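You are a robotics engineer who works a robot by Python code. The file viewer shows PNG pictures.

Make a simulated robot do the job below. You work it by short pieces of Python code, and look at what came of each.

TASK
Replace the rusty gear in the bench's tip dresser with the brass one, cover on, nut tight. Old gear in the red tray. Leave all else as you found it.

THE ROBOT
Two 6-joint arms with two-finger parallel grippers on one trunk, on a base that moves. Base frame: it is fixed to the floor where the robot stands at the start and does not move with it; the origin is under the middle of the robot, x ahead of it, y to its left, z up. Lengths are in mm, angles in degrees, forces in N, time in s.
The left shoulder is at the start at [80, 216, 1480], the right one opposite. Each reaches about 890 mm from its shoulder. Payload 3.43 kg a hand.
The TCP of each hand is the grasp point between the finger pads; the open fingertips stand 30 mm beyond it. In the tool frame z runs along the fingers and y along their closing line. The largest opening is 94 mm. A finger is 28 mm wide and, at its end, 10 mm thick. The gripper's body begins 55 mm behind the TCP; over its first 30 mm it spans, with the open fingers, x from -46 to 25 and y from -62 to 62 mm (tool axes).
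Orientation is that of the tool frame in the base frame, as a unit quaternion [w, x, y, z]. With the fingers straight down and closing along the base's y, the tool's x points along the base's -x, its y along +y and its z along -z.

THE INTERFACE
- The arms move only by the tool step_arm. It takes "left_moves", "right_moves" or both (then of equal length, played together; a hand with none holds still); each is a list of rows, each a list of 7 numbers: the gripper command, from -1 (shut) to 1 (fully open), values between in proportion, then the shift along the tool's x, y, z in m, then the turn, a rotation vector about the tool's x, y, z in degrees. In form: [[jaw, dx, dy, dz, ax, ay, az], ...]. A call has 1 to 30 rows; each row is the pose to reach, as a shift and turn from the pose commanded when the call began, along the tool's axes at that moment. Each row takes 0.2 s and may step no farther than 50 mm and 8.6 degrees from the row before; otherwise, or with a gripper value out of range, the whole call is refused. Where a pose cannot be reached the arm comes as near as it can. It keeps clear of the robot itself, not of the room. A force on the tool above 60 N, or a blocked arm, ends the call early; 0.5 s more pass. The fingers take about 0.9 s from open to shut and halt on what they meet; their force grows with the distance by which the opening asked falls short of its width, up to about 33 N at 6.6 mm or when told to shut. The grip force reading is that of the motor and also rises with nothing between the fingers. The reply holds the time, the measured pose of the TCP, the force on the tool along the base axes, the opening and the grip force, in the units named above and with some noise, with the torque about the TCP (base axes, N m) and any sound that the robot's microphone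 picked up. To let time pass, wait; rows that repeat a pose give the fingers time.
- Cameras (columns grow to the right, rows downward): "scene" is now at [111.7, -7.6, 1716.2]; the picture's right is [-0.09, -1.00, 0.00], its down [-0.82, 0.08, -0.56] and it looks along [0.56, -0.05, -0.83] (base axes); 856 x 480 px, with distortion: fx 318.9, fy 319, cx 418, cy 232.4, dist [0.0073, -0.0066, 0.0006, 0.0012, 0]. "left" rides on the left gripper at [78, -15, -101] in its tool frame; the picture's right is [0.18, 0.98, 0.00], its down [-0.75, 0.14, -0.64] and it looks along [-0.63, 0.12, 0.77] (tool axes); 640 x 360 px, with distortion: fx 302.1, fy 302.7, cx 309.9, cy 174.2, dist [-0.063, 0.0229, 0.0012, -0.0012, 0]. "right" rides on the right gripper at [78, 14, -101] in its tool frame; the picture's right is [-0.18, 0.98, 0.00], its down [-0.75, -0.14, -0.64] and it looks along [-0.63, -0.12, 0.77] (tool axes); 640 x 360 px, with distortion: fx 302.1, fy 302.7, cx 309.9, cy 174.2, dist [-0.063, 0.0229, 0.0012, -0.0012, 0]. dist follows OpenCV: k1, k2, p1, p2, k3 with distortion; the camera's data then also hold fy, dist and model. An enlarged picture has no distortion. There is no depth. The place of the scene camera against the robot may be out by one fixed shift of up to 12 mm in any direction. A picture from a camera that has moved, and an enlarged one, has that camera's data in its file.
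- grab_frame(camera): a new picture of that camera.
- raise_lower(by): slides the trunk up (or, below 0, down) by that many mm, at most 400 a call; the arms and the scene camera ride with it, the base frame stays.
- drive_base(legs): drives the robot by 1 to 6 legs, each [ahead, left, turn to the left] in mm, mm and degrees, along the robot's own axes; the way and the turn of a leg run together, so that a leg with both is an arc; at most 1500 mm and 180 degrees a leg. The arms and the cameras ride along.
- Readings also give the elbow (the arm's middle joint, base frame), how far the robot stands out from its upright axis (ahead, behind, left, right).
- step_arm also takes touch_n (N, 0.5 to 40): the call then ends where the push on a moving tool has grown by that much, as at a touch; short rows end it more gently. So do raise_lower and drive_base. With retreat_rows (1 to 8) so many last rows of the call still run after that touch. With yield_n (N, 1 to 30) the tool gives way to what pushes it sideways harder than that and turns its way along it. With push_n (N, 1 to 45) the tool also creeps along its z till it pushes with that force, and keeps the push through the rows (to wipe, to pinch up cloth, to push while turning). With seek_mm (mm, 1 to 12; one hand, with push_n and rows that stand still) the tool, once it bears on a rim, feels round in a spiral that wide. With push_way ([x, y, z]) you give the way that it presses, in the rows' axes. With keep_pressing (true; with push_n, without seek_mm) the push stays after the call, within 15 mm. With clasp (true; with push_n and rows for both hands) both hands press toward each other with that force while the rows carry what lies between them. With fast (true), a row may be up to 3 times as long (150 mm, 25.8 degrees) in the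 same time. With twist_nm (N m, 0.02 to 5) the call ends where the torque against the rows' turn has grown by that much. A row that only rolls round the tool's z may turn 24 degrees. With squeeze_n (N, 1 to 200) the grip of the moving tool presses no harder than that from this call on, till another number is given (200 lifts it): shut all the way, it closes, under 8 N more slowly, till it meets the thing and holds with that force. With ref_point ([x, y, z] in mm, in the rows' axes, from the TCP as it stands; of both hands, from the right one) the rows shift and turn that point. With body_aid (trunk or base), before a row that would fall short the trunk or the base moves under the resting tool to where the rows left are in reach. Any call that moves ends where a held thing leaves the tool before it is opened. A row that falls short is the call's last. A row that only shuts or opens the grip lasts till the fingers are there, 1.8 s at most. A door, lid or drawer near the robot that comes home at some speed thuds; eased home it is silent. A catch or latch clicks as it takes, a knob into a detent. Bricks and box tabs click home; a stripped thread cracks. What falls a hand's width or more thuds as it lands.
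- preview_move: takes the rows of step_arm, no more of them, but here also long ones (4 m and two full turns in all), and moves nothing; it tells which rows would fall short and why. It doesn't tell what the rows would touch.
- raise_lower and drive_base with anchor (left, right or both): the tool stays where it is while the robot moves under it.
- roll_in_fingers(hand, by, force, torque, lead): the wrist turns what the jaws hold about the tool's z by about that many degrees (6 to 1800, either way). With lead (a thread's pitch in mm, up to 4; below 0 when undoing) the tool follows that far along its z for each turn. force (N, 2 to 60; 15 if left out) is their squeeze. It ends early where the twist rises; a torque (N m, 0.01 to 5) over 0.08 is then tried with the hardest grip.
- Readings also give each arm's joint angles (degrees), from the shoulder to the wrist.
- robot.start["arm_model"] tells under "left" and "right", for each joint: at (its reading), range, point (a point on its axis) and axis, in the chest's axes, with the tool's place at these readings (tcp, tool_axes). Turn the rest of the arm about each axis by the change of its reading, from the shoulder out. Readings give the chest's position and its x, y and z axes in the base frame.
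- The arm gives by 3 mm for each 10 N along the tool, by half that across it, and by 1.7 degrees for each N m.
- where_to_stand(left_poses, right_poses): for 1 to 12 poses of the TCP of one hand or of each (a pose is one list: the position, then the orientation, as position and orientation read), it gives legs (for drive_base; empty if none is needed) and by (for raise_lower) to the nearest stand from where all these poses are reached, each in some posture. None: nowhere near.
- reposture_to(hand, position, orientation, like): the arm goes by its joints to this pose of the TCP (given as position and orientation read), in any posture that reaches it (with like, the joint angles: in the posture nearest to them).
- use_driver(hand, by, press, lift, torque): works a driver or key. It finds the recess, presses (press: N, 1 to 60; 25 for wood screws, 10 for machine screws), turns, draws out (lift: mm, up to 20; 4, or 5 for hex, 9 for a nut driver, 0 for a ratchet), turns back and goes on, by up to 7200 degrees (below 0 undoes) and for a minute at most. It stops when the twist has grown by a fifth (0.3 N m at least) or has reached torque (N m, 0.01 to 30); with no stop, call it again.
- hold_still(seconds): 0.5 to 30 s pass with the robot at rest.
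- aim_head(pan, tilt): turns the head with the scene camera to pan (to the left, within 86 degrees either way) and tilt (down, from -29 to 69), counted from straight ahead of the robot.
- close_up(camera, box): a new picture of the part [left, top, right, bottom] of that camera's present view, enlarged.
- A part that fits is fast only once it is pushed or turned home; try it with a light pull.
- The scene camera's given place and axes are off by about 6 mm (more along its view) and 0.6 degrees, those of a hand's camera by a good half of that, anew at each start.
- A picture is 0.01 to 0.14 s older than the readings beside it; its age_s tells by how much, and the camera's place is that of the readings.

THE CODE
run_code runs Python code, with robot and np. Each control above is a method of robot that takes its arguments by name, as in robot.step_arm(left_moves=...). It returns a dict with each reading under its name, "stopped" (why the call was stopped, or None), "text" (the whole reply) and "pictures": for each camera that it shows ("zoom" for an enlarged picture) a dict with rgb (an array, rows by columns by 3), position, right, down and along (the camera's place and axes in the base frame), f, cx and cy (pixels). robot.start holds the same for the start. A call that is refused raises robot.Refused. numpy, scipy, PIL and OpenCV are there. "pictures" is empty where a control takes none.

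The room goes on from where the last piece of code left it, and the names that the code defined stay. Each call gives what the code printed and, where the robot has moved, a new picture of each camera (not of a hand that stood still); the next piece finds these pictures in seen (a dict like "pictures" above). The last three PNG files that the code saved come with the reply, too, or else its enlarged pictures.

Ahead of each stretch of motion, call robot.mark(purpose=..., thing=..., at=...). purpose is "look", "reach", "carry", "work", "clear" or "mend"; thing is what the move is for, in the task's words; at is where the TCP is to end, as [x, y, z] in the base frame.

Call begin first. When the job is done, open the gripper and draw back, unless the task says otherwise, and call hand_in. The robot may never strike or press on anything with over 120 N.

Request:
begin()

```text
The code runs in /workdir/runs/start0.
time_s: 0.0
left_position: [583.9, 257.4, 1074.2]
left_orientation: [0.001, 0.0, 1.0, 0.0]
left_contact_force: [-0.1, 0.1, 0.0]
left_torque: [0.04, -0.01, -0.01]
left_opening: 93.7
left_gripper_force: 0.0
left_joint angles: [4.8, 28.0, 0.0, 87.4, 0.0, -115.2, -4.8]
left_elbow: [280.4, 232.2, 1177.4]
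right_position: [494.1, -177.4, 1012.7]
right_orientation: [0.001, -0.001, 1.0, -0.001]
right_contact_force: [0.0, -0.5, -0.1]
right_torque: [-0.01, 0.02, 0.03]
right_opening: 94.0
right_gripper_force: 0.2
right_joint angles: [-5.2, 11.1, 0.0, 101.2, -0.1, -112.2, 5.1]
right_elbow: [185.9, -207.8, 1131.0]
trunk travel left (down, up): [-812.0, 28.0]
robot x, y, heading: [0.7, -0.5, -0.0]
stands out: [630.0, 332.0, 320.0, 304.0]
chest position: [0.6, -1.3, 1479.4]
chest axes: [[1.0, 0.0, -0.0003], [0.0, 1.0, 0.0], [0.0003, 0.0, 1.0]]
head pan, tilt: [-5.4, 55.6]
at 0 s; pictures: scene, right, left
```

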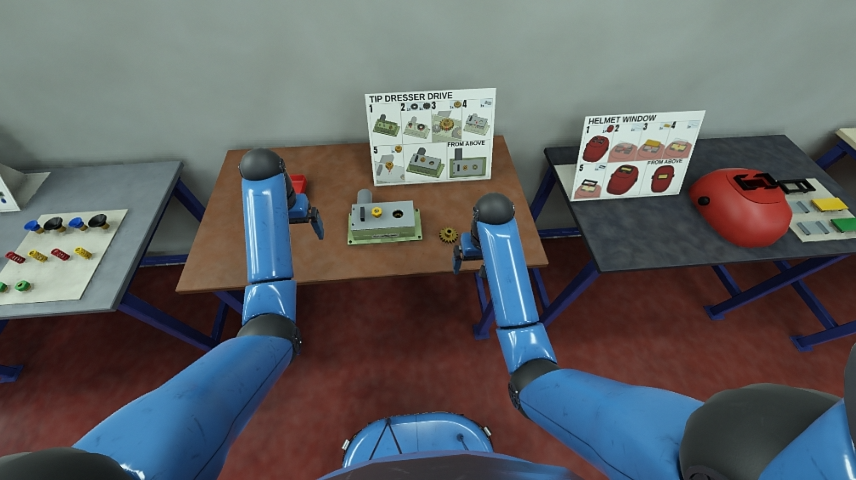

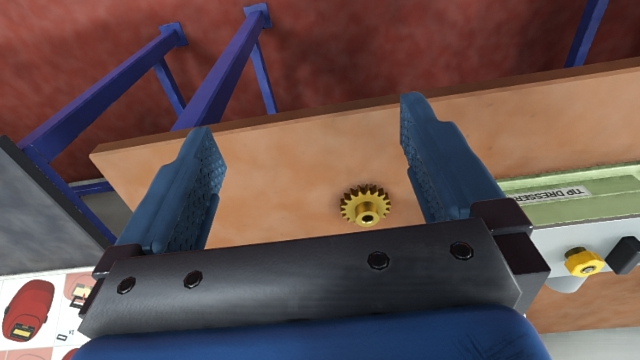

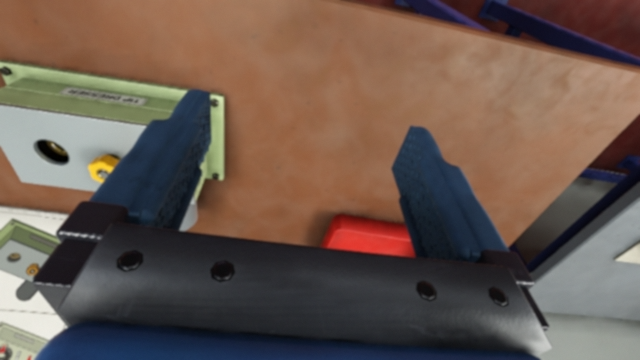

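```python
from PIL import Image
def save(p,name,scale=1):
    im=Image.fromarray(p['rgb'])
    if scale!=1: im=im.resize((int(im.width*scale),int(im.height*scale)),Image.LANCZOS)
    im.save(name)
r=robot.close_up(camera='scene',box=[355,80,505,190]); card=r['pictures']['zoom']; save(card,'card.png',1.5)
r=robot.close_up(camera='scene',box=[335,180,475,260]); dz=r['pictures']['zoom']; save(dz,'dz.png',1.5)
print({k:v for k,v in dz.items() if k!='rgb'}, dz['rgb'].shape)
print(robot.start.keys()); print(robot.start['arm_model'])
for c,p in robot.start['pictures'].items(): print(c,{k:v for k,v in p.items() if k!='rgb'})
```

```text
{'position': array([ 111.7,   -7.6, 1716.2]), 'right': array([-0.0934, -0.9956,  0.    ]), 'down': array([-0.8217,  0.0771, -0.5647]), 'along': array([ 0.5622, -0.0528, -0.8253]), 'f': 1910.1, 'cx': 506.0, 'cy': 313.7, 'age_s': 0.038} (479, 856, 3)
dict_keys(['stopped', 'text', 'time_s', 'left_position', 'left_orientation', 'left_contact_force', 'left_torque', 'left_opening', 'left_gripper_force', 'left_joint angles', 'left_elbow', 'right_position', 'right_orientation', 'right_contact_force', 'right_torque', 'right_opening', 'right_gripper_force', 'right_joint angles', 'right_elbow', 'trunk travel left (down, up)', 'robot x, y, heading', 'stands out', 'chest position', 'chest axes', 'head pan, tilt', 'pictures', 'arm_model'])
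{'left': {'at': [4.77, 27.96, 0.0, 87.37, 0.0, -115.17, -4.77], 'range': [[-107.0, 107.0], [-66.0, 124.0], [0.0, 0.0], [2.0, 147.0], [-164.0, 164.0], [-115.0, 115.0], [-172.0, 172.0]], 'point': [[79.6, 215.6, 102.1], [79.6, 215.6, 0.2], [130.4, 219.8, -95.8], [281.6, 232.4, -302.5], [388.9, 241.4, -292.5], [583.4, 257.6, -200.0], [583.6, 257.6, -270.0]], 'axis': [[-0.0003, 0.0, 1.0], [0.0831, -0.9965, 0.0], [0.0, 0.0, 0.0], [0.0831, -0.9965, 0.0], [-0.9006, -0.0751, -0.428], [0.0831, -0.9965, 0.0], [-0.0031, -0.0003, 1.0]], 'slides': [False, False, False, False, False, False, False], 'tcp': [584.0, 257.7, -405.0], 'tool_axes': [[-1.0, 0.0, -0.0031], [0.0, 1.0, 0.0003], [0.0031, 0.0003, -1.0]]}, 'right': {'at': [-5.23, 11.12, 0.0, 101.2, -0.06, -112.24, 5.07], 'range': [[-107.0, 107.0], [-66.0, 124.0], [0.0, 0.0], [2.0, 147.0], [-164.0, 164.0], [-115.0, 115.0], [-172.0, 172.0]], 'point': [[79.6, -215.7, 102.1], [79.6, -215.7, 0.2], [100.5, -213.7, -106.5], [185.5, -206.0, -348.2], [293.1, -196.1, -343.9], [492.0, -177.9, -261.8], [492.1, -178.0, -331.8]], 'axis': [[0.0003, 0.0, -1.0], [0.0912, -0.9958, 0.0], [0.0, 0.0, 0.0], [0.0912, -0.9958, 0.0], [0.9211, 0.0843, 0.3801], [0.0908, -0.9959, 0.001], [0.0017, -0.0009, -1.0]], 'slides': [False, False, False, False, False, False, False], 'tcp': [492.3, -178.1, -466.8], 'tool_axes': [[-1.0, -0.0024, -0.0017], [-0.0024, 1.0, -0.0009], [0.0017, -0.0009, -1.0]]}}
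scene {'position': array([ 111.7,   -7.6, 1716.2]), 'right': array([-0.0934, -0.9956,  0.    ]), 'down': array([-0.8217,  0.0771, -0.5647]), 'along': array([ 0.5622, -0.0528, -0.8253]), 'f': 318.9, 'cx': 418.0, 'cy': 232.4, 'fy': 319.0, 'dist': array([ 0.0073, -0.0066,  0.0006,  0.0012,  0.    ]), 'model': 'radial', 'age_s': 0.038}
right {'position': array([ 414. , -163.7, 1113.5]), 'right': array([ 0.1832,  0.983 , -0.0016]), 'down': array([ 0.753 , -0.1393,  0.6431]), 'along': array([ 0.632 , -0.119 , -0.7657]), 'f': 302.1, 'cx': 309.9, 'cy': 174.2, 'fy': 302.7, 'dist': array([-0.063 ,  0.0229,  0.0012, -0.0012,  0.    ]), 'model': 'radial', 'age_s': 0.036}
left {'position': array([ 507. ,  242.3, 1174.4]), 'right': array([-1.836e-01,  9.830e-01, -3.000e-04]), 'down': array([0.7518, 0.1407, 0.6443]), 'along': array([ 0.6333,  0.118 , -0.7649]), 'f': 302.1, 'cx': 309.9, 'cy': 174.2, 'fy': 302.7, 'dist': array([-0.063 ,  0.0229,  0.0012, -0.0012,  0.    ]), 'model': 'radial', 'age_s': 0.04}
at 0 s; pictures: card.png, dz.png
```

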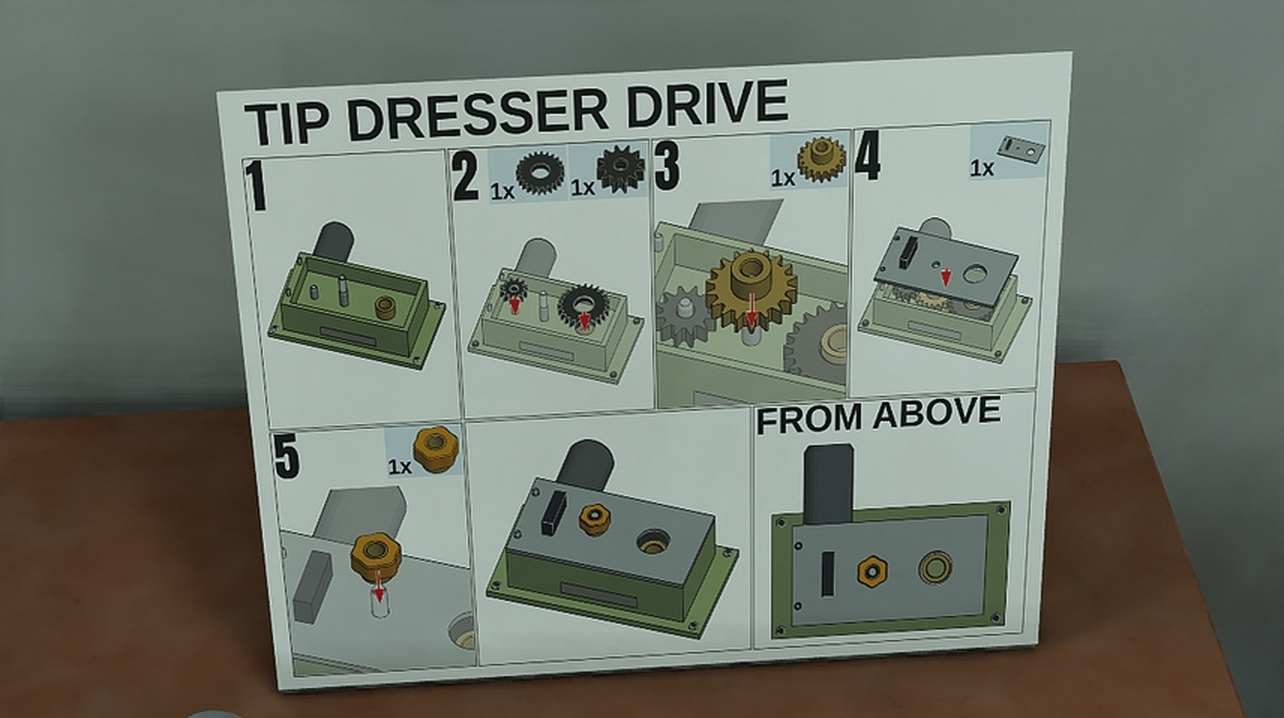

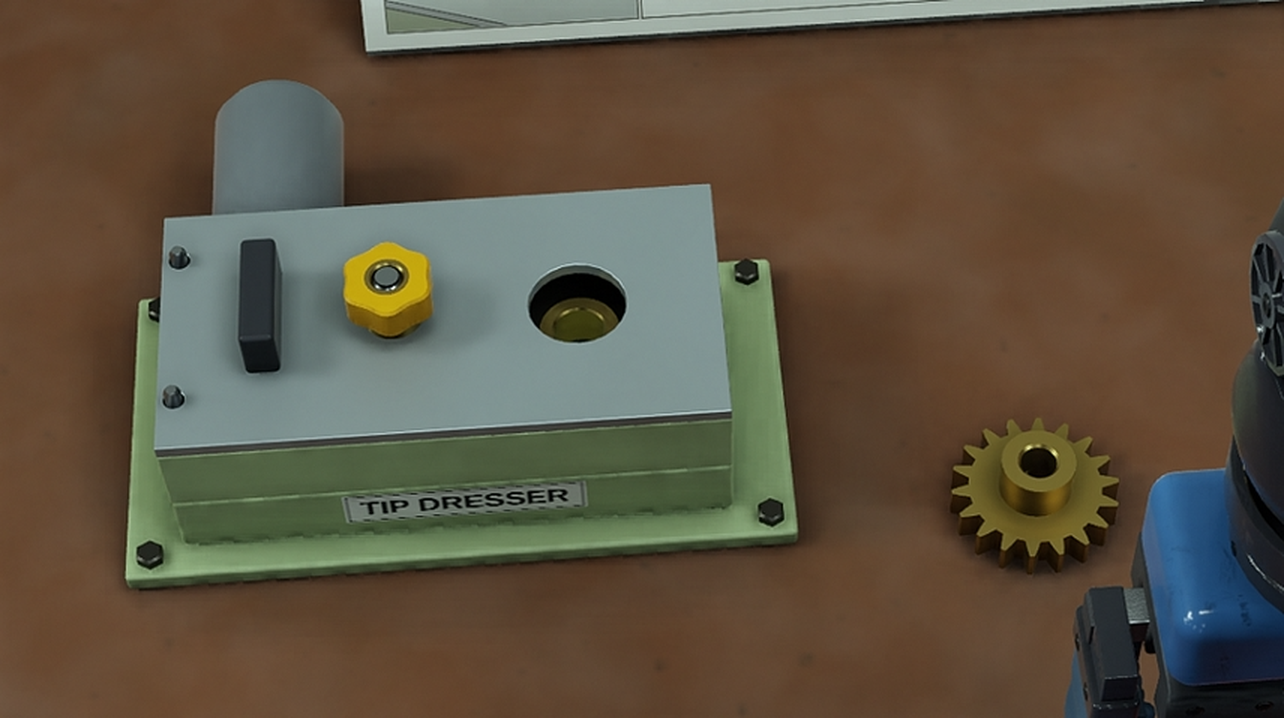

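```python
r=robot.close_up(camera='scene',box=[362,98,434,146]); save(r['pictures']['zoom'],'c1.png',1.6)
r=robot.close_up(camera='scene',box=[426,96,498,144]); save(r['pictures']['zoom'],'c2.png',1.6)
r=robot.close_up(camera='scene',box=[400,136,498,186]); save(r['pictures']['zoom'],'c3.png',1.6)
```

```text
at 0 s; pictures: c1.png, c2.png, c3.png
```

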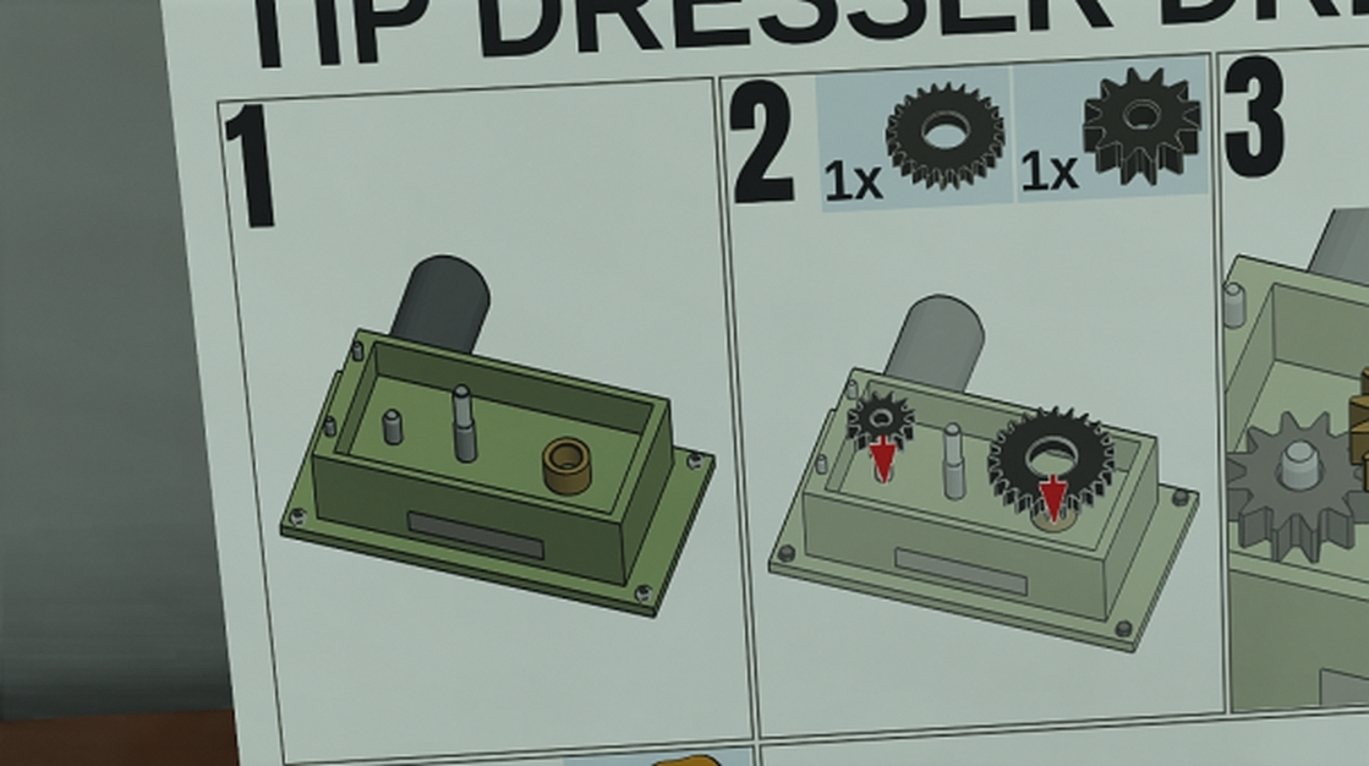

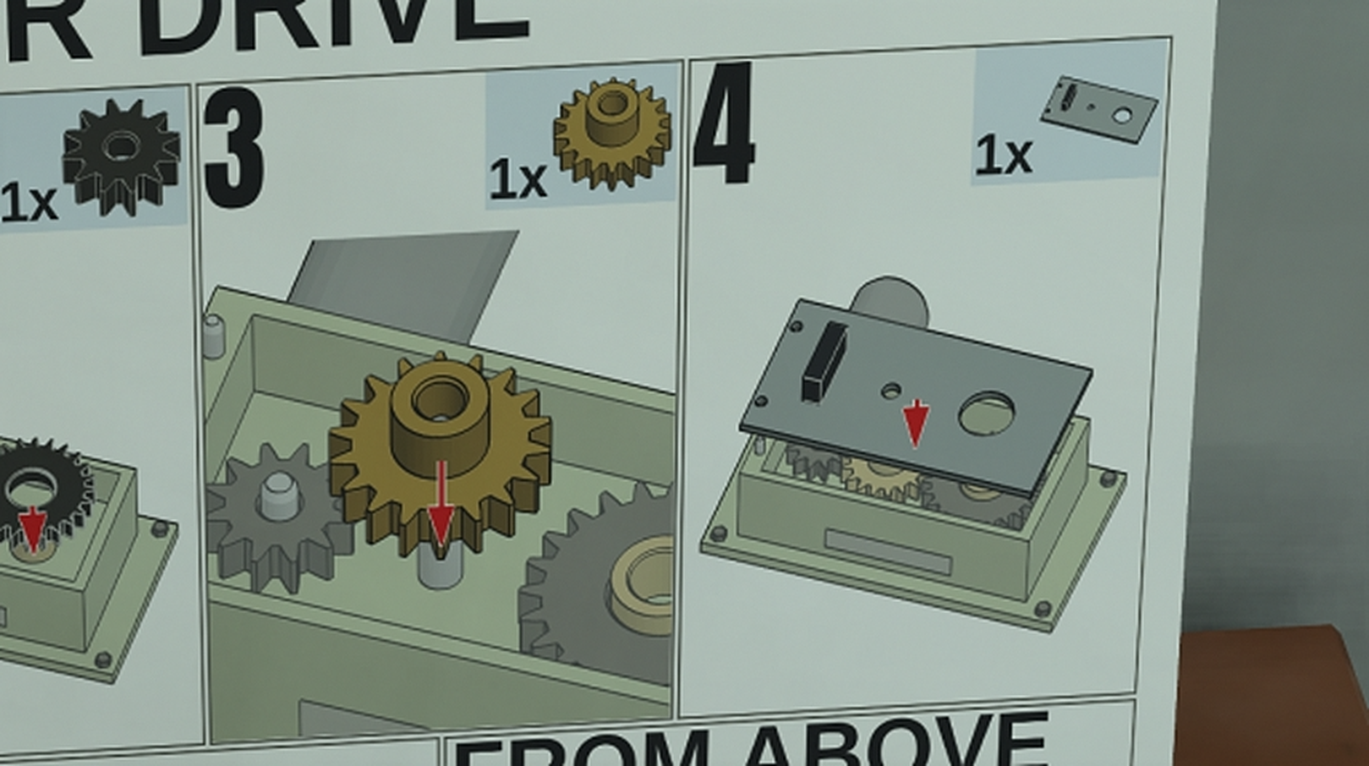

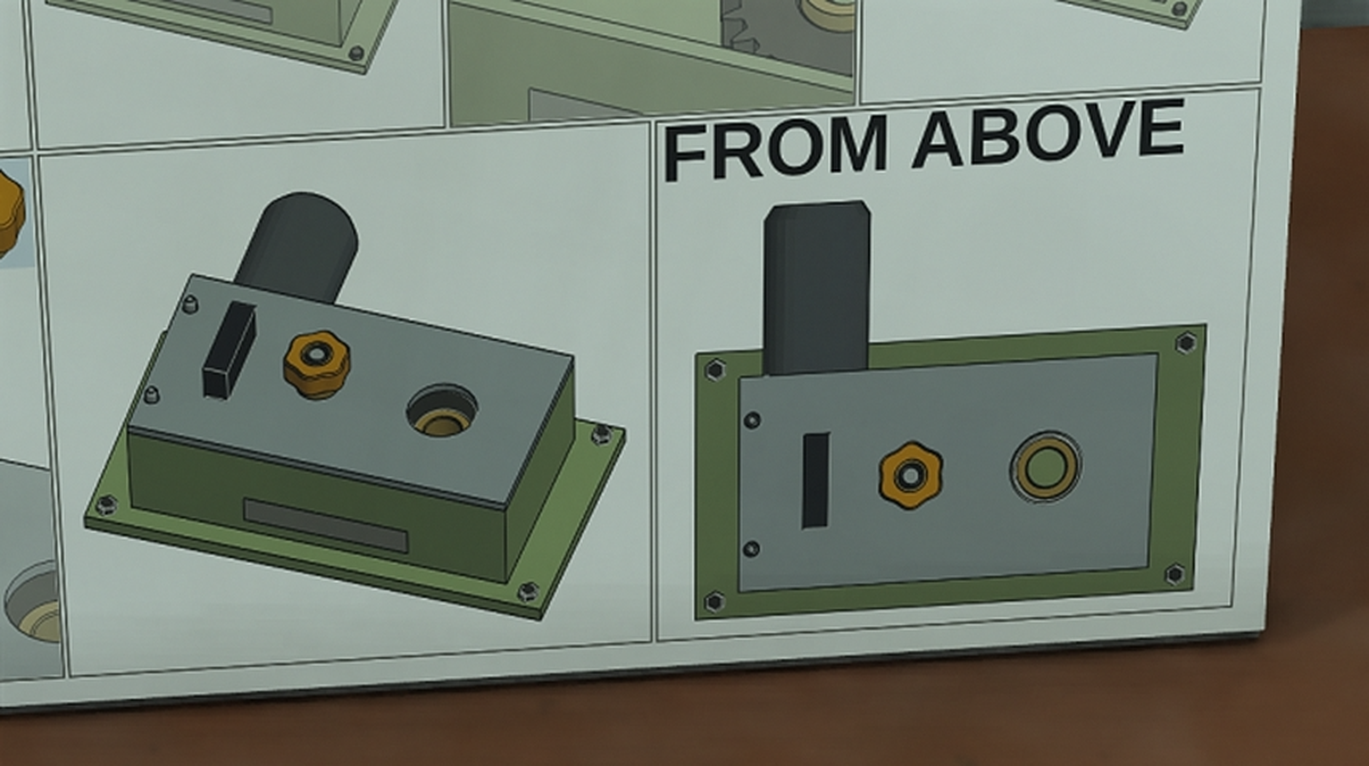

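```python
r=robot.close_up(camera='right',box=[305,170,425,240]); rg0=r['pictures']['zoom']; save(rg0,'a.png',2)
r=robot.close_up(camera='right',box=[440,150,640,310]); rd0=r['pictures']['zoom']; save(rd0,'b.png',2)
r=robot.close_up(camera='left',box=[0,50,260,240]); ld0=r['pictures']['zoom']; save(ld0,'c.png',2)
for p in (rg0,rd0,ld0): print({k:v for k,v in p.items() if k!='rgb'}, p['rgb'].shape)
```

```text
{'position': array([ 414. , -163.7, 1113.5]), 'right': array([ 0.1832,  0.983 , -0.0016]), 'down': array([ 0.753 , -0.1393,  0.6431]), 'along': array([ 0.632 , -0.119 , -0.7657]), 'f': 1531.0, 'cx': 37.0, 'cy': 21.7, 'age_s': 0.036} (358, 640, 3)
{'position': array([ 414. , -163.7, 1113.5]), 'right': array([ 0.1832,  0.983 , -0.0016]), 'down': array([ 0.753 , -0.1393,  0.6431]), 'along': array([ 0.632 , -0.119 , -0.7657]), 'f': 647.8, 'cx': -111.9, 'cy': 55.3, 'age_s': 0.036} (358, 640, 3)
{'position': array([ 507. ,  242.3, 1174.4]), 'right': array([-1.836e-01,  9.830e-01, -3.000e-04]), 'down': array([0.7518, 0.1407, 0.6443]), 'along': array([ 0.6333,  0.118 , -0.7649]), 'f': 547.4, 'cx': 635.1, 'cy': 235.3, 'age_s': 0.04} (358, 640, 3)
at 0 s; pictures: a.png, b.png, c.png
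```

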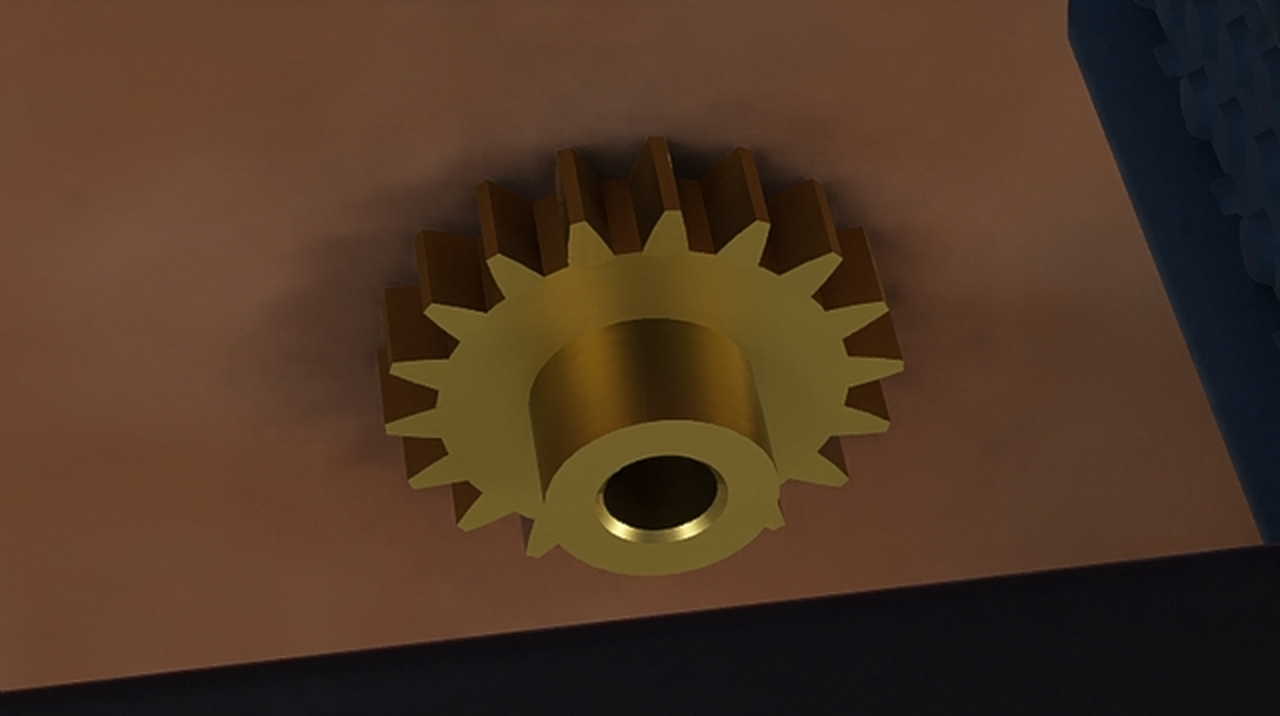

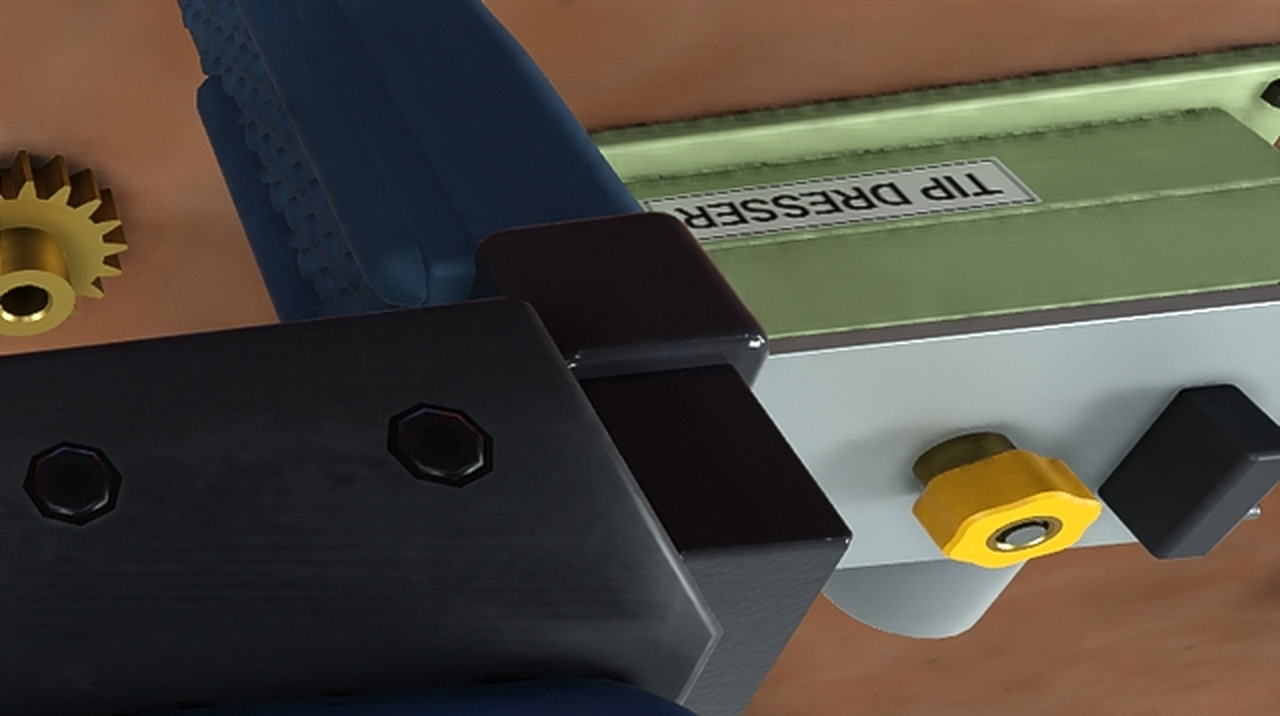

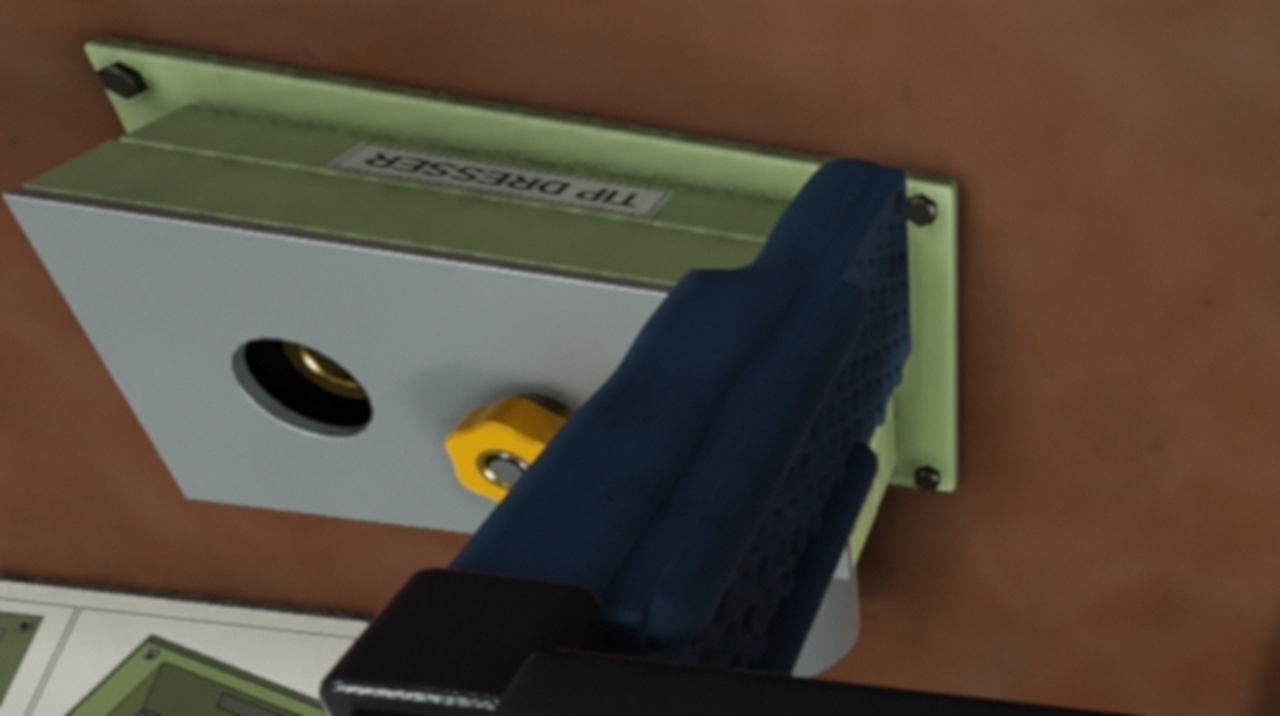

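```python
import cv2
from scipy.spatial.transform import Rotation as Rot
np.set_printoptions(precision=2,suppress=True,linewidth=150)
def ray(p,u,v,s=1):
    u=(u+.5)/s-.5; v=(v+.5)/s-.5
    if 'dist' in p:
        K=np.array([[p['f'],0,p['cx']],[0,p['fy'],p['cy']],[0,0,1]])
        x,y=cv2.undistortPoints(np.array([[[u,v]]],float),K,np.array(p['dist'],float))[0,0]
    else: x=(u-p['cx'])/p['f']; y=(v-p['cy'])/p['f']
    d=x*np.array(p['right'])+y*np.array(p['down'])+np.array(p['along'])
    return np.array(p['position'],float),d/np.linalg.norm(d)
def tri(*rays):
    A=np.zeros((3,3));b=np.zeros(3)
    for o,d in rays:
        M=np.eye(3)-np.outer(d,d);A+=M;b+=M@o
    X=np.linalg.solve(A,b)
    return X,np.array([np.linalg.norm(np.cross(X-o,d)) for o,d in rays])
def onz(r,z):
    o,d=r; return o+d*(z-o[2])/d[2]
def proj(p,X,s=1):
    d=np.array(X,float)-p['position']; z=d@p['along']; x=d@p['right']/z; y=d@p['down']/z
    if 'dist' in p:
        k1,k2,p1,p2,k3=p['dist']; r2=x*x+y*y; k=1+k1*r2+k2*r2*r2
        x,y=x*k+2*p1*x*y+p2*(r2+2*x*x), y*k+p1*(r2+2*y*y)+2*p2*x*y
        uv=np.stack([p['f']*x+p['cx'],p['fy']*y+p['cy']],-1)
    else: uv=np.stack([p['f']*x+p['cx'],p['f']*y+p['cy']],-1)
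    return (uv+.5)*s-.5
print('stud',tri(ray(dz,386,275,1.5),ray(rd0,1024,534,2),ray(ld0,507,470,2)))
print('stud R-L',tri(ray(rd0,1024,534,2),ray(ld0,507,470,2)))
print('gear top',tri(ray(dz,1038,460,1.5),ray(rg0,662,498,2)))
print('cover FR',tri(ray(dz,731,411,1.5),ray(ld0,4,195,2)))
print('cover BR',tri(ray(dz,710,184,1.5),ray(ld0,188,497,2)))
print('bolt FR',tri(ray(dz,770,510,1.5),ray(ld0,119,80,2)))
print('bolt FL',tri(ray(dz,149,552,1.5),ray(ld0,921,211,2)))
print('bolt BL',tri(ray(dz,160,307,1.5),ray(ld0,926,479,2)))
print('plate FL',tri(ray(dz,126,580,1.5),ray(ld0,956,182,2)))
print('plate FR',tri(ray(dz,798,537,1.5),ray(ld0,84,44,2)))
r=robot.close_up(camera='scene',box=[170,120,560,305]); tb=r['pictures']['zoom']; save(tb,'a.png',1.5)
r=robot.close_up(camera='scene',box=[345,195,400,228]); nz=r['pictures']['zoom']; save(nz,'b.png',1.5)
```

```text
stud (array([732.59,  68.76, 944.54]), array([6.27, 3.37, 4.12]))
stud R-L (array([733.69,  72.91, 945.28]), array([0.74, 0.74]))
gear top (array([ 654.45, -151.5 ,  909.24]), array([3.53, 3.53]))
cover FR (array([687.41, -51.67, 914.28]), array([3.02, 3.02]))
cover BR (array([791.65, -52.33, 913.1 ]), array([3.93, 3.93]))
bolt FR (array([682.72, -65.16, 856.43]), array([2.29, 2.29]))
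bolt FL (array([691.53, 159.77, 843.8 ]), array([0.32, 0.32]))
bolt BL (array([806.43, 159.36, 843.92]), array([2.55, 2.55]))
plate FL (array([683.73, 169.23, 836.79]), array([0.62, 0.62]))
plate FR (array([674.88, -74.63, 851.04]), array([3.29, 3.29]))
at 0 s; pictures: a.png, b.png
```

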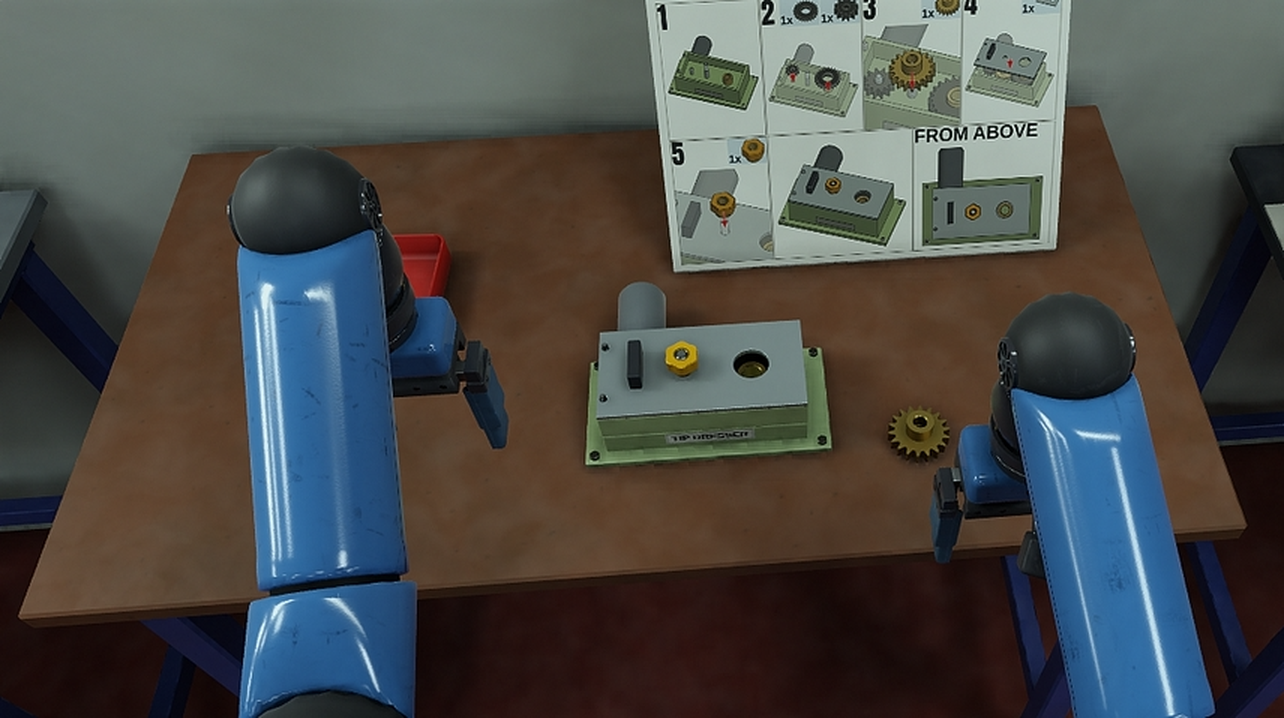

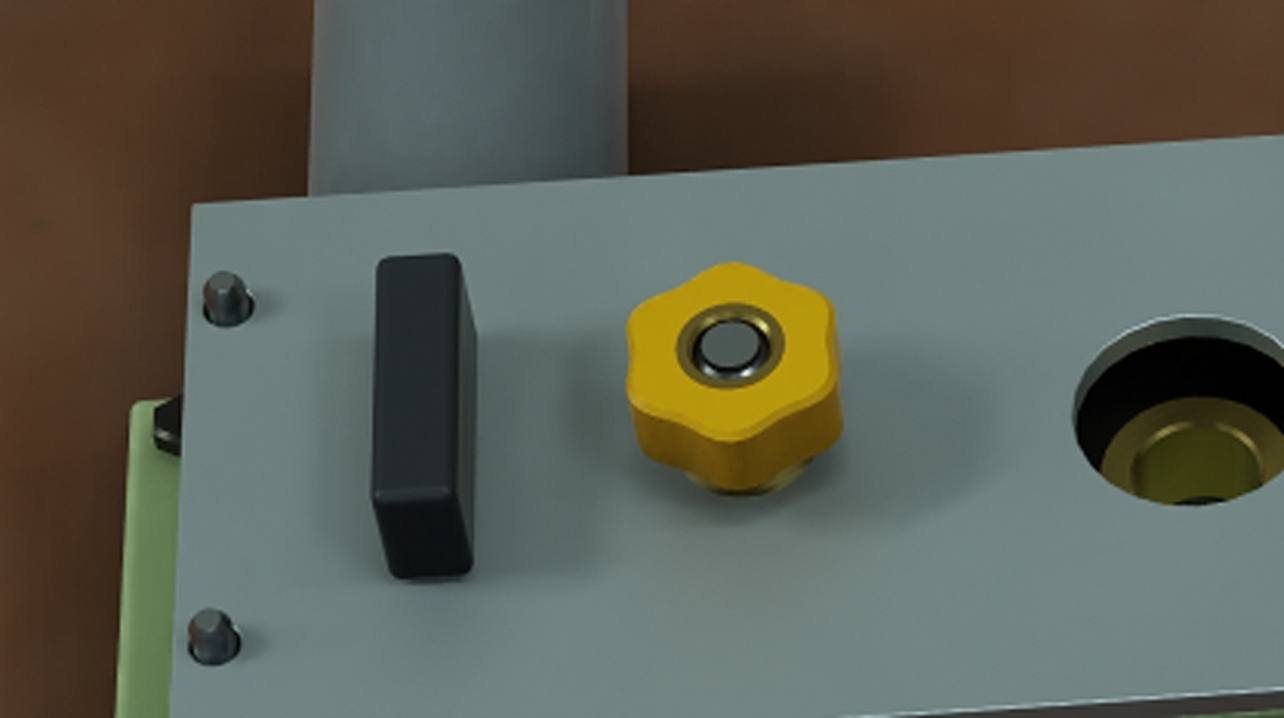

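```python
S0=robot.start['pictures']
for n,uv in dict(FL=(20,617),FR=(1246,527),BL=(190,155),BR=(1097,106),cardL=(675,272),cardR=(1057,250),gear=(918,440)).items(): print(n,onz(ray(tb,*uv,1.5),848))
for z in (870,880,890):
    print(z,'tray BR',onz(ray(tb,443,235,1.5),z),'tray FR (left cam)',onz(ray(S0['left'],332,226),z),onz(ray(S0['left'],410,240),z))
r=robot.close_up(camera='left',box=[300,180,540,300]); lt=r['pictures']['zoom']; save(lt,'a.png',2)
r=robot.close_up(camera='scene',box=[230,155,330,215]); st=r['pictures']['zoom']; save(st,'b.png',1.5)
r=robot.close_up(camera='scene',box=[200,250,620,480]); sb=r['pictures']['zoom']; save(sb,'c.png',1.5)
print('base front',onz(ray(S0['scene'],418,413),250),onz(ray(S0['scene'],418,413),100))
```

```text
FL [563.52 663.99 848.  ]
FR [ 550.26 -452.98  848.  ]
BL [1171.33  660.26  848.  ]
BR [1157.81 -460.66  848.  ]
cardL [924.01  75.96 848.  ]
cardR [ 917.25 -355.01  848.  ]
gear [ 676.29 -160.44  848.  ]
870 tray BR [983.31 330.52 870.  ] tray FR (left cam) [855.22 341.93 870.  ] [866.57 475.59 870.  ]
880 tray BR [973.01 326.52 880.  ] tray FR (left cam) [843.78 338.66 880.  ] [854.76 467.92 880.  ]
890 tray BR [962.71 322.53 890.  ] tray FR (left cam) [832.35 335.38 890.  ] [842.94 460.26 890.  ]
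base front [237.64 -18.99 250.  ] [250.52 -20.15 100.  ]
at 0 s; pictures: a.png, b.png, c.png
```

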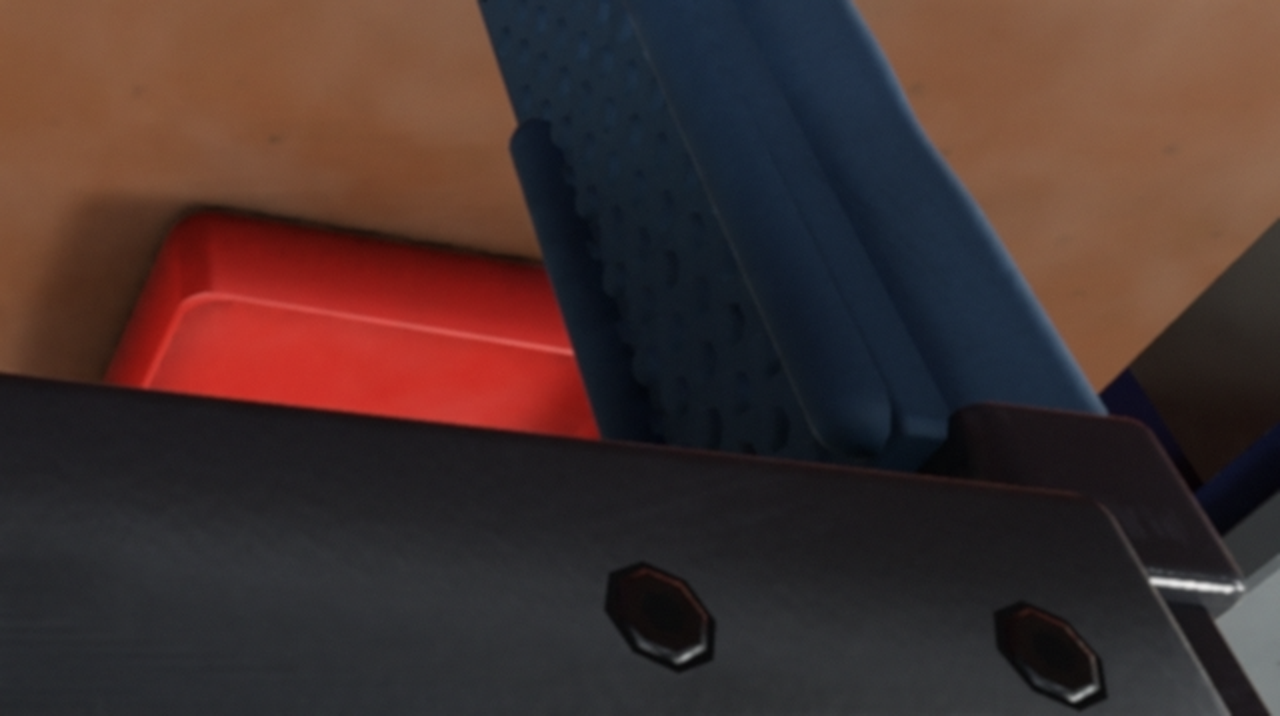

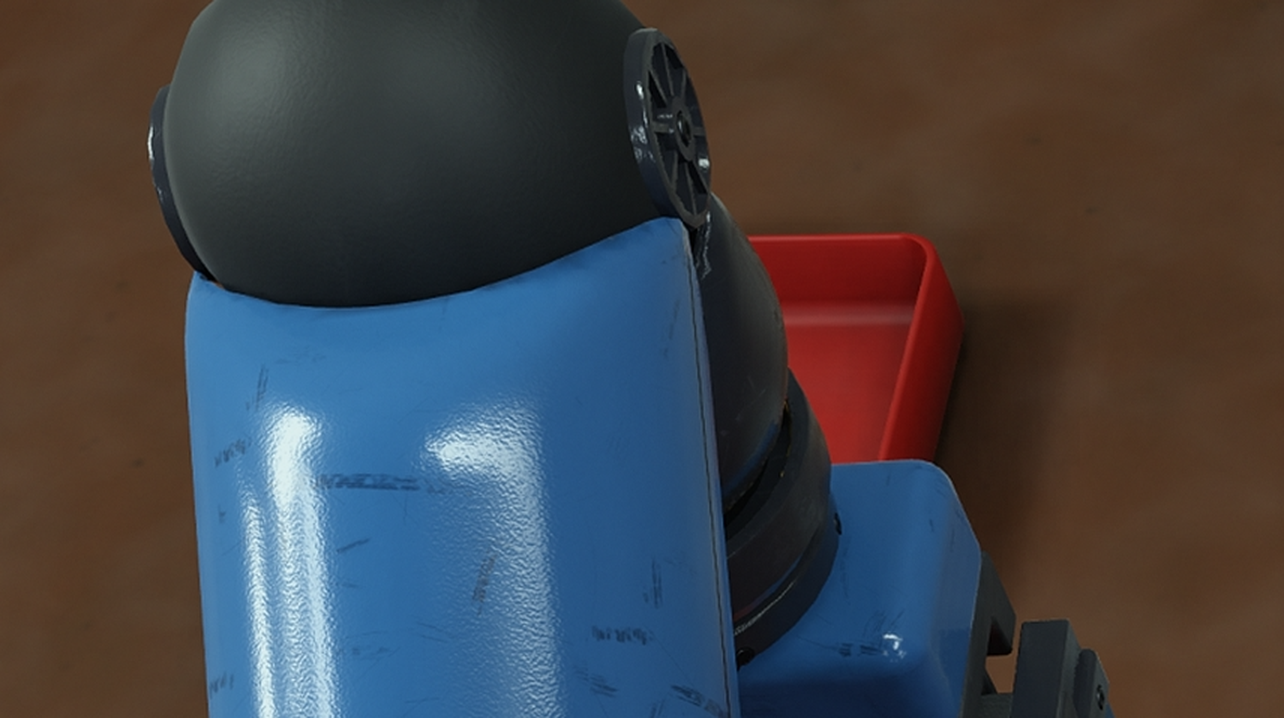

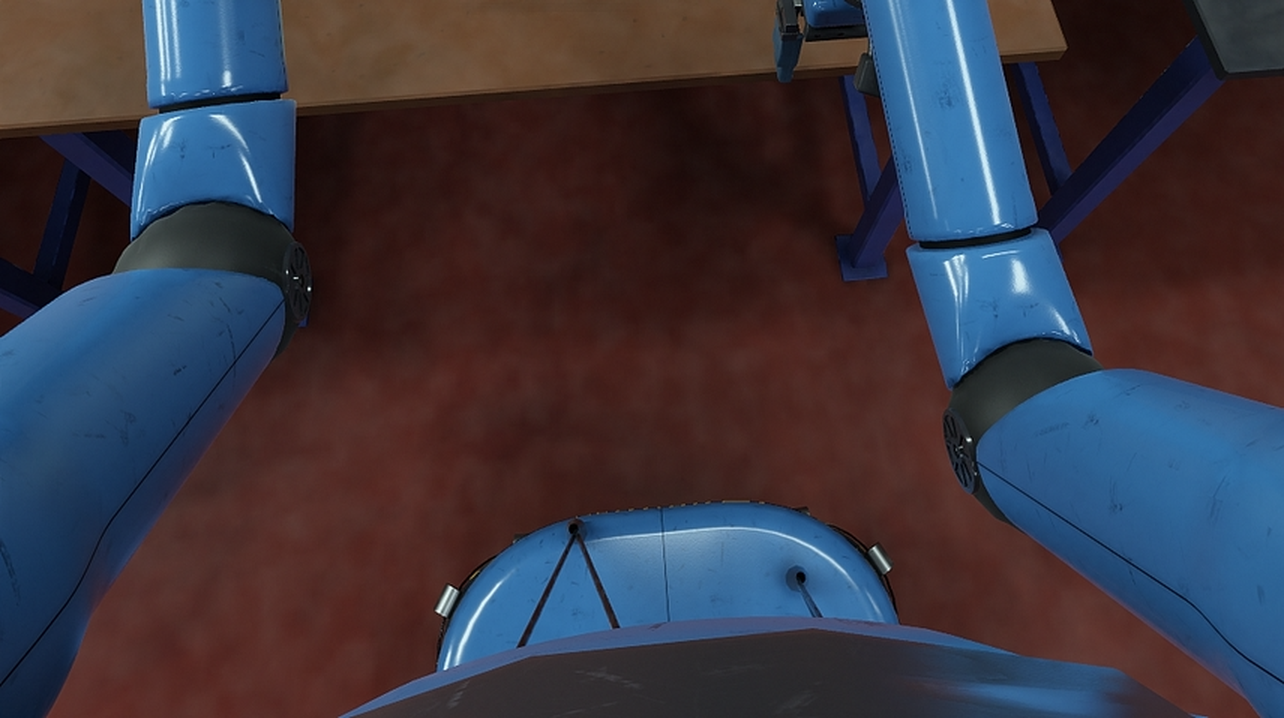

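```python
R0=np.array([[-1,0,0],[0,1,0],[0,0,-1.]])
def Rdown(yaw): return Rot.from_euler('z',yaw,degrees=True).as_matrix()@R0
def quat(R): x,y,z,w=Rot.from_matrix(R).as_quat(); return [float(w),float(x),float(y),float(z)]
def mat(q): w,x,y,z=q; return Rot.from_quat([x,y,z,w]).as_matrix()
def pose(p,yaw=0): return [float(a) for a in p]+quat(Rdown(yaw))
Lp=[pose([733,72,955]),pose([733,72,1020]),pose([733,72,915]),pose([900,400,890]),pose([900,400,980]),pose([676,-160,888],-30),pose([676,-160,1010],-30),pose([680,260,880])]
Rp=[pose([733,115,945]),pose([733,115,1010]),pose([700,-380,1010])]
print(robot.where_to_stand(left_poses=Lp,right_poses=Rp)['text'])
AM=robot.start['arm_model']
def fk(hand,q):
    m=AM[hand]; P=np.array(m['tcp']); R=np.array(m['tool_axes']).T
    el=np.array(m['point'][3])
    for i in range(6,-1,-1):
        a=np.array(m['axis'][i]); 
        if not a.any(): continue
        Q=Rot.from_rotvec(a/np.linalg.norm(a)*np.radians(q[i]-m['at'][i])).as_matrix(); c=np.array(m['point'][i])
        P=c+Q@(P-c); R=Q@R
        if i<3: el=c+Q@(el-c)
    return P,R,el
from scipy.optimize import least_squares
def ik(hand,p,R,chest):
    q0=np.array(AM[hand]['at'])
    def f(q):
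        P,Q,_=fk(hand,q); return np.r_[P+chest-p,200*Rot.from_matrix(Q@R.T).as_rotvec(),q[2]]
    s=least_squares(f,q0); return s.x,np.abs(s.fun).max(),fk(hand,s.x)[2]
for ch in ([300,40,1479],[320,50,1479]):
    print(ch)
    for h,PP in (('left',Lp),('right',Rp)):
        for p in PP: print(h,p[:3],*ik(h,np.array(p[:3]),mat(p[3:]),np.array(ch)))
```

```text
legs: None
by: None
[300, 40, 1479]
left [733.0, 72.0, 955.0] [ -27.46    6.94    0.     96.17    0.01 -103.13   27.46] 2.574154223111691e-10 [ 151.15  178.44 -355.06]
left [733.0, 72.0, 1020.0] [ -27.46    9.09    0.    105.35    0.01 -114.46   27.47] 1.7868728718895e-10 [ 162.94  172.32 -351.79]
left [733.0, 72.0, 915.0] [-27.46   6.62  -0.    89.39   0.01 -96.03  27.46] 5.932179192313924e-10 [ 149.36  179.37 -355.52]
left [900.0, 400.0, 890.0] [ 15.51  35.34  -0.    41.16  -0.   -76.52 -15.51] 2.3282103269975827e-13 [ 310.77  279.68 -273.97]
left [900.0, 400.0, 980.0] [ 15.51  31.38  -0.    64.51  -0.   -95.91 -15.51] 2.2737367544323206e-13 [ 291.98  274.46 -289.88]
left [676.0, -160.0, 888.0] [-54.52  27.79   0.    53.83   0.02 -81.63  24.51] 1.9895196601282805e-13 [ 196.74   51.37 -303.14]
left [676.0, -160.0, 1010.0] [ -54.51   26.32    0.     78.27    0.02 -104.6    24.52] 1.985540620808024e-09 [ 192.19   57.77 -308.22]
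left [680.0, 260.0, 880.0] [  0.84  -8.65   0.    99.84   0.   -91.21  -0.83] 1.375610736431554e-11 [  61.79  215.31 -363.66]
right [733.0, 115.0, 945.0] [-39.44  16.42   0.    81.64   0.01 -98.07  39.44] 4.661160346586257e-12 [ 186.25 -128.05 -336.89]
right [733.0, 115.0, 1010.0] [ -39.44   17.72    0.     91.52    0.01 -109.24   39.45] 6.252776074688882e-13 [ 192.11 -123.23 -333.69]
right [700.0, -380.0, 1010.0] [  32.54    5.88   -0.    107.58   -0.01 -113.46  -32.54] 1.2505552149377763e-11 [ 142.06 -255.44 -356.46]
[320, 50, 1479]
left [733.0, 72.0, 955.0] [ -30.15    4.95   -0.     98.63    0.01 -103.59   30.16] 5.684341886080802e-14 [ 138.6   181.36 -357.65]
left [733.0, 72.0, 1020.0] [ -30.15    7.19    0.    107.81    0.01 -115.01   30.16] 2.2737367544323206e-13 [ 150.65  174.36 -354.71]
left [733.0, 72.0, 915.0] [-30.15   4.57   0.    91.9    0.01 -96.49  30.15] 4.840826544669295e-14 [ 136.58  182.54 -358.09]
left [900.0, 400.0, 890.0] [ 15.04  29.44   0.    51.43  -0.   -80.89 -15.04] 9.254108590539545e-11 [ 282.86  270.12 -297.16]
left [900.0, 400.0, 980.0] [ 15.04  27.19  -0.    71.44  -0.   -98.66 -15.04] 1.1368683772161603e-13 [ 271.45  267.05 -305.19]
left [676.0, -160.0, 888.0] [-57.01  27.11   0.    54.95   0.02 -82.07  27.01] 1.1652900866465643e-12 [ 187.51   49.46 -305.51]
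left [676.0, -160.0, 1010.0] [ -57.01   25.81   -0.     79.09    0.02 -104.91   27.01] 8.526512829121202e-14 [ 183.72   55.32 -309.93]
left [680.0, 260.0, 880.0] [ -1.15 -11.78   0.   102.69   0.   -90.93   1.15] 7.901235221652314e-11 [  41.97  216.33 -362.15]
right [733.0, 115.0, 945.0] [-40.1   12.82  -0.    86.68   0.01 -99.5   40.1 ] 9.094947017729282e-13 [ 168.82 -140.67 -344.91]
right [733.0, 115.0, 1010.0] [ -40.1    14.35    0.     96.36    0.02 -110.71   40.1 ] 5.684341886080801e-13 [ 175.84 -134.75 -341.67]
right [700.0, -380.0, 1010.0] [  35.52    4.21   -0.    109.62   -0.01 -113.84  -35.52] 2.3862867237767205e-10 [ 131.47 -252.6  -358.46]
at 0 s; pictures: scene
```

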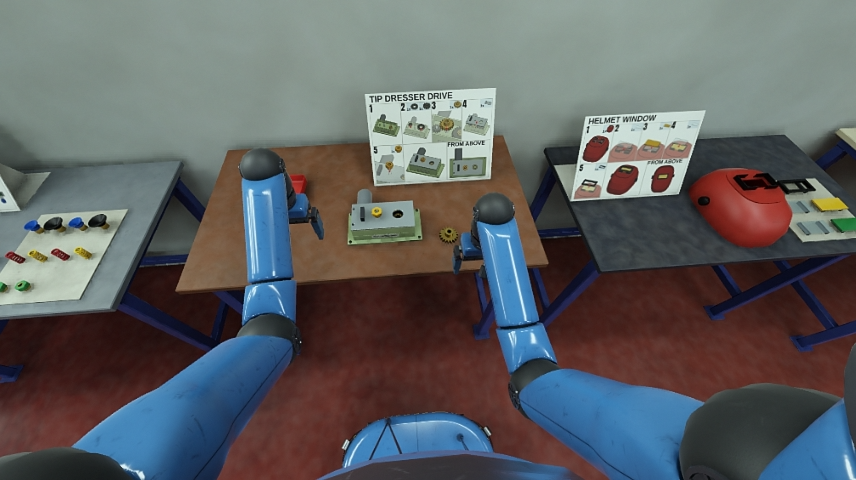

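```python
ST=robot.start
def cur(hand): return np.array(ST[hand+'_position'],float),mat(ST[hand+'_orientation'])
def prev(hand,p,R):
    P,Q=cur(hand)
    row=[1]+list(Q.T@(np.array(p)-P)/1000)+list(Rot.from_matrix(Q.T@R).as_rotvec(degrees=True))
    return robot.preview_move(**{hand+'_moves':[[float(a) for a in row]]})['text']
off=np.array([300,30,0])
for h,PP in (('left',Lp),('right',Rp)):
    for p in PP: print(h,p[:3],prev(h,np.array(p[:3])-off,mat(p[3:])).replace('\n',' | '))
print(robot.where_to_stand(left_poses=Lp[:5],right_poses=Rp)['text'])
print(robot.where_to_stand(left_poses=Lp[:3]+Lp[5:],right_poses=Rp)['text'])
```

```text
left [733.0, 72.0, 955.0] every row is in reach
left [733.0, 72.0, 1020.0] left hand would fall short: row 1 (row 1: joint 5 at its end (1 is at the shoulder); short by 257.0 mm and 0.0 degrees; another posture of the arm reaches the last pose; with body_aid the robot looks for a place from which the rows are in reach)
left [733.0, 72.0, 915.0] every row is in reach
left [900.0, 400.0, 890.0] every row is in reach
left [900.0, 400.0, 980.0] every row is in reach
left [676.0, -160.0, 888.0] left hand would fall short: row 1 (row 1: the arm would meet the other arm; short by 99.0 mm and 5.0 degrees; no clear posture reaches the last pose from here; it does with the base 0.0 mm ahead and -100.0 to the left; it does with the tool turned by [-14.0, -4.0, 0.0] degrees about the base axes; with body_aid the robot looks for a place from which the rows are in reach)
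left [676.0, -160.0, 1010.0] left hand would fall short: row 1 (row 1: joint 5 at its end (1 is at the shoulder); short by 485.0 mm and 29.0 degrees; no clear posture reaches the last pose from here; it does with the base 0.0 mm ahead and -100.0 to the left; with body_aid the robot looks for a place from which the rows are in reach)
left [680.0, 260.0, 880.0] every row is in reach
right [733.0, 115.0, 945.0] every row is in reach
right [733.0, 115.0, 1010.0] every row is in reach
right [700.0, -380.0, 1010.0] every row is in reach
legs: [[375.0, 225.0, 0.0], [0.0, 0.0, -15.0]]
by: 0.0
legs: [[300.0, -150.0, 0.0], [0.0, 0.0, 15.0]]
by: 0.0
at 0 s; pictures: scene
```

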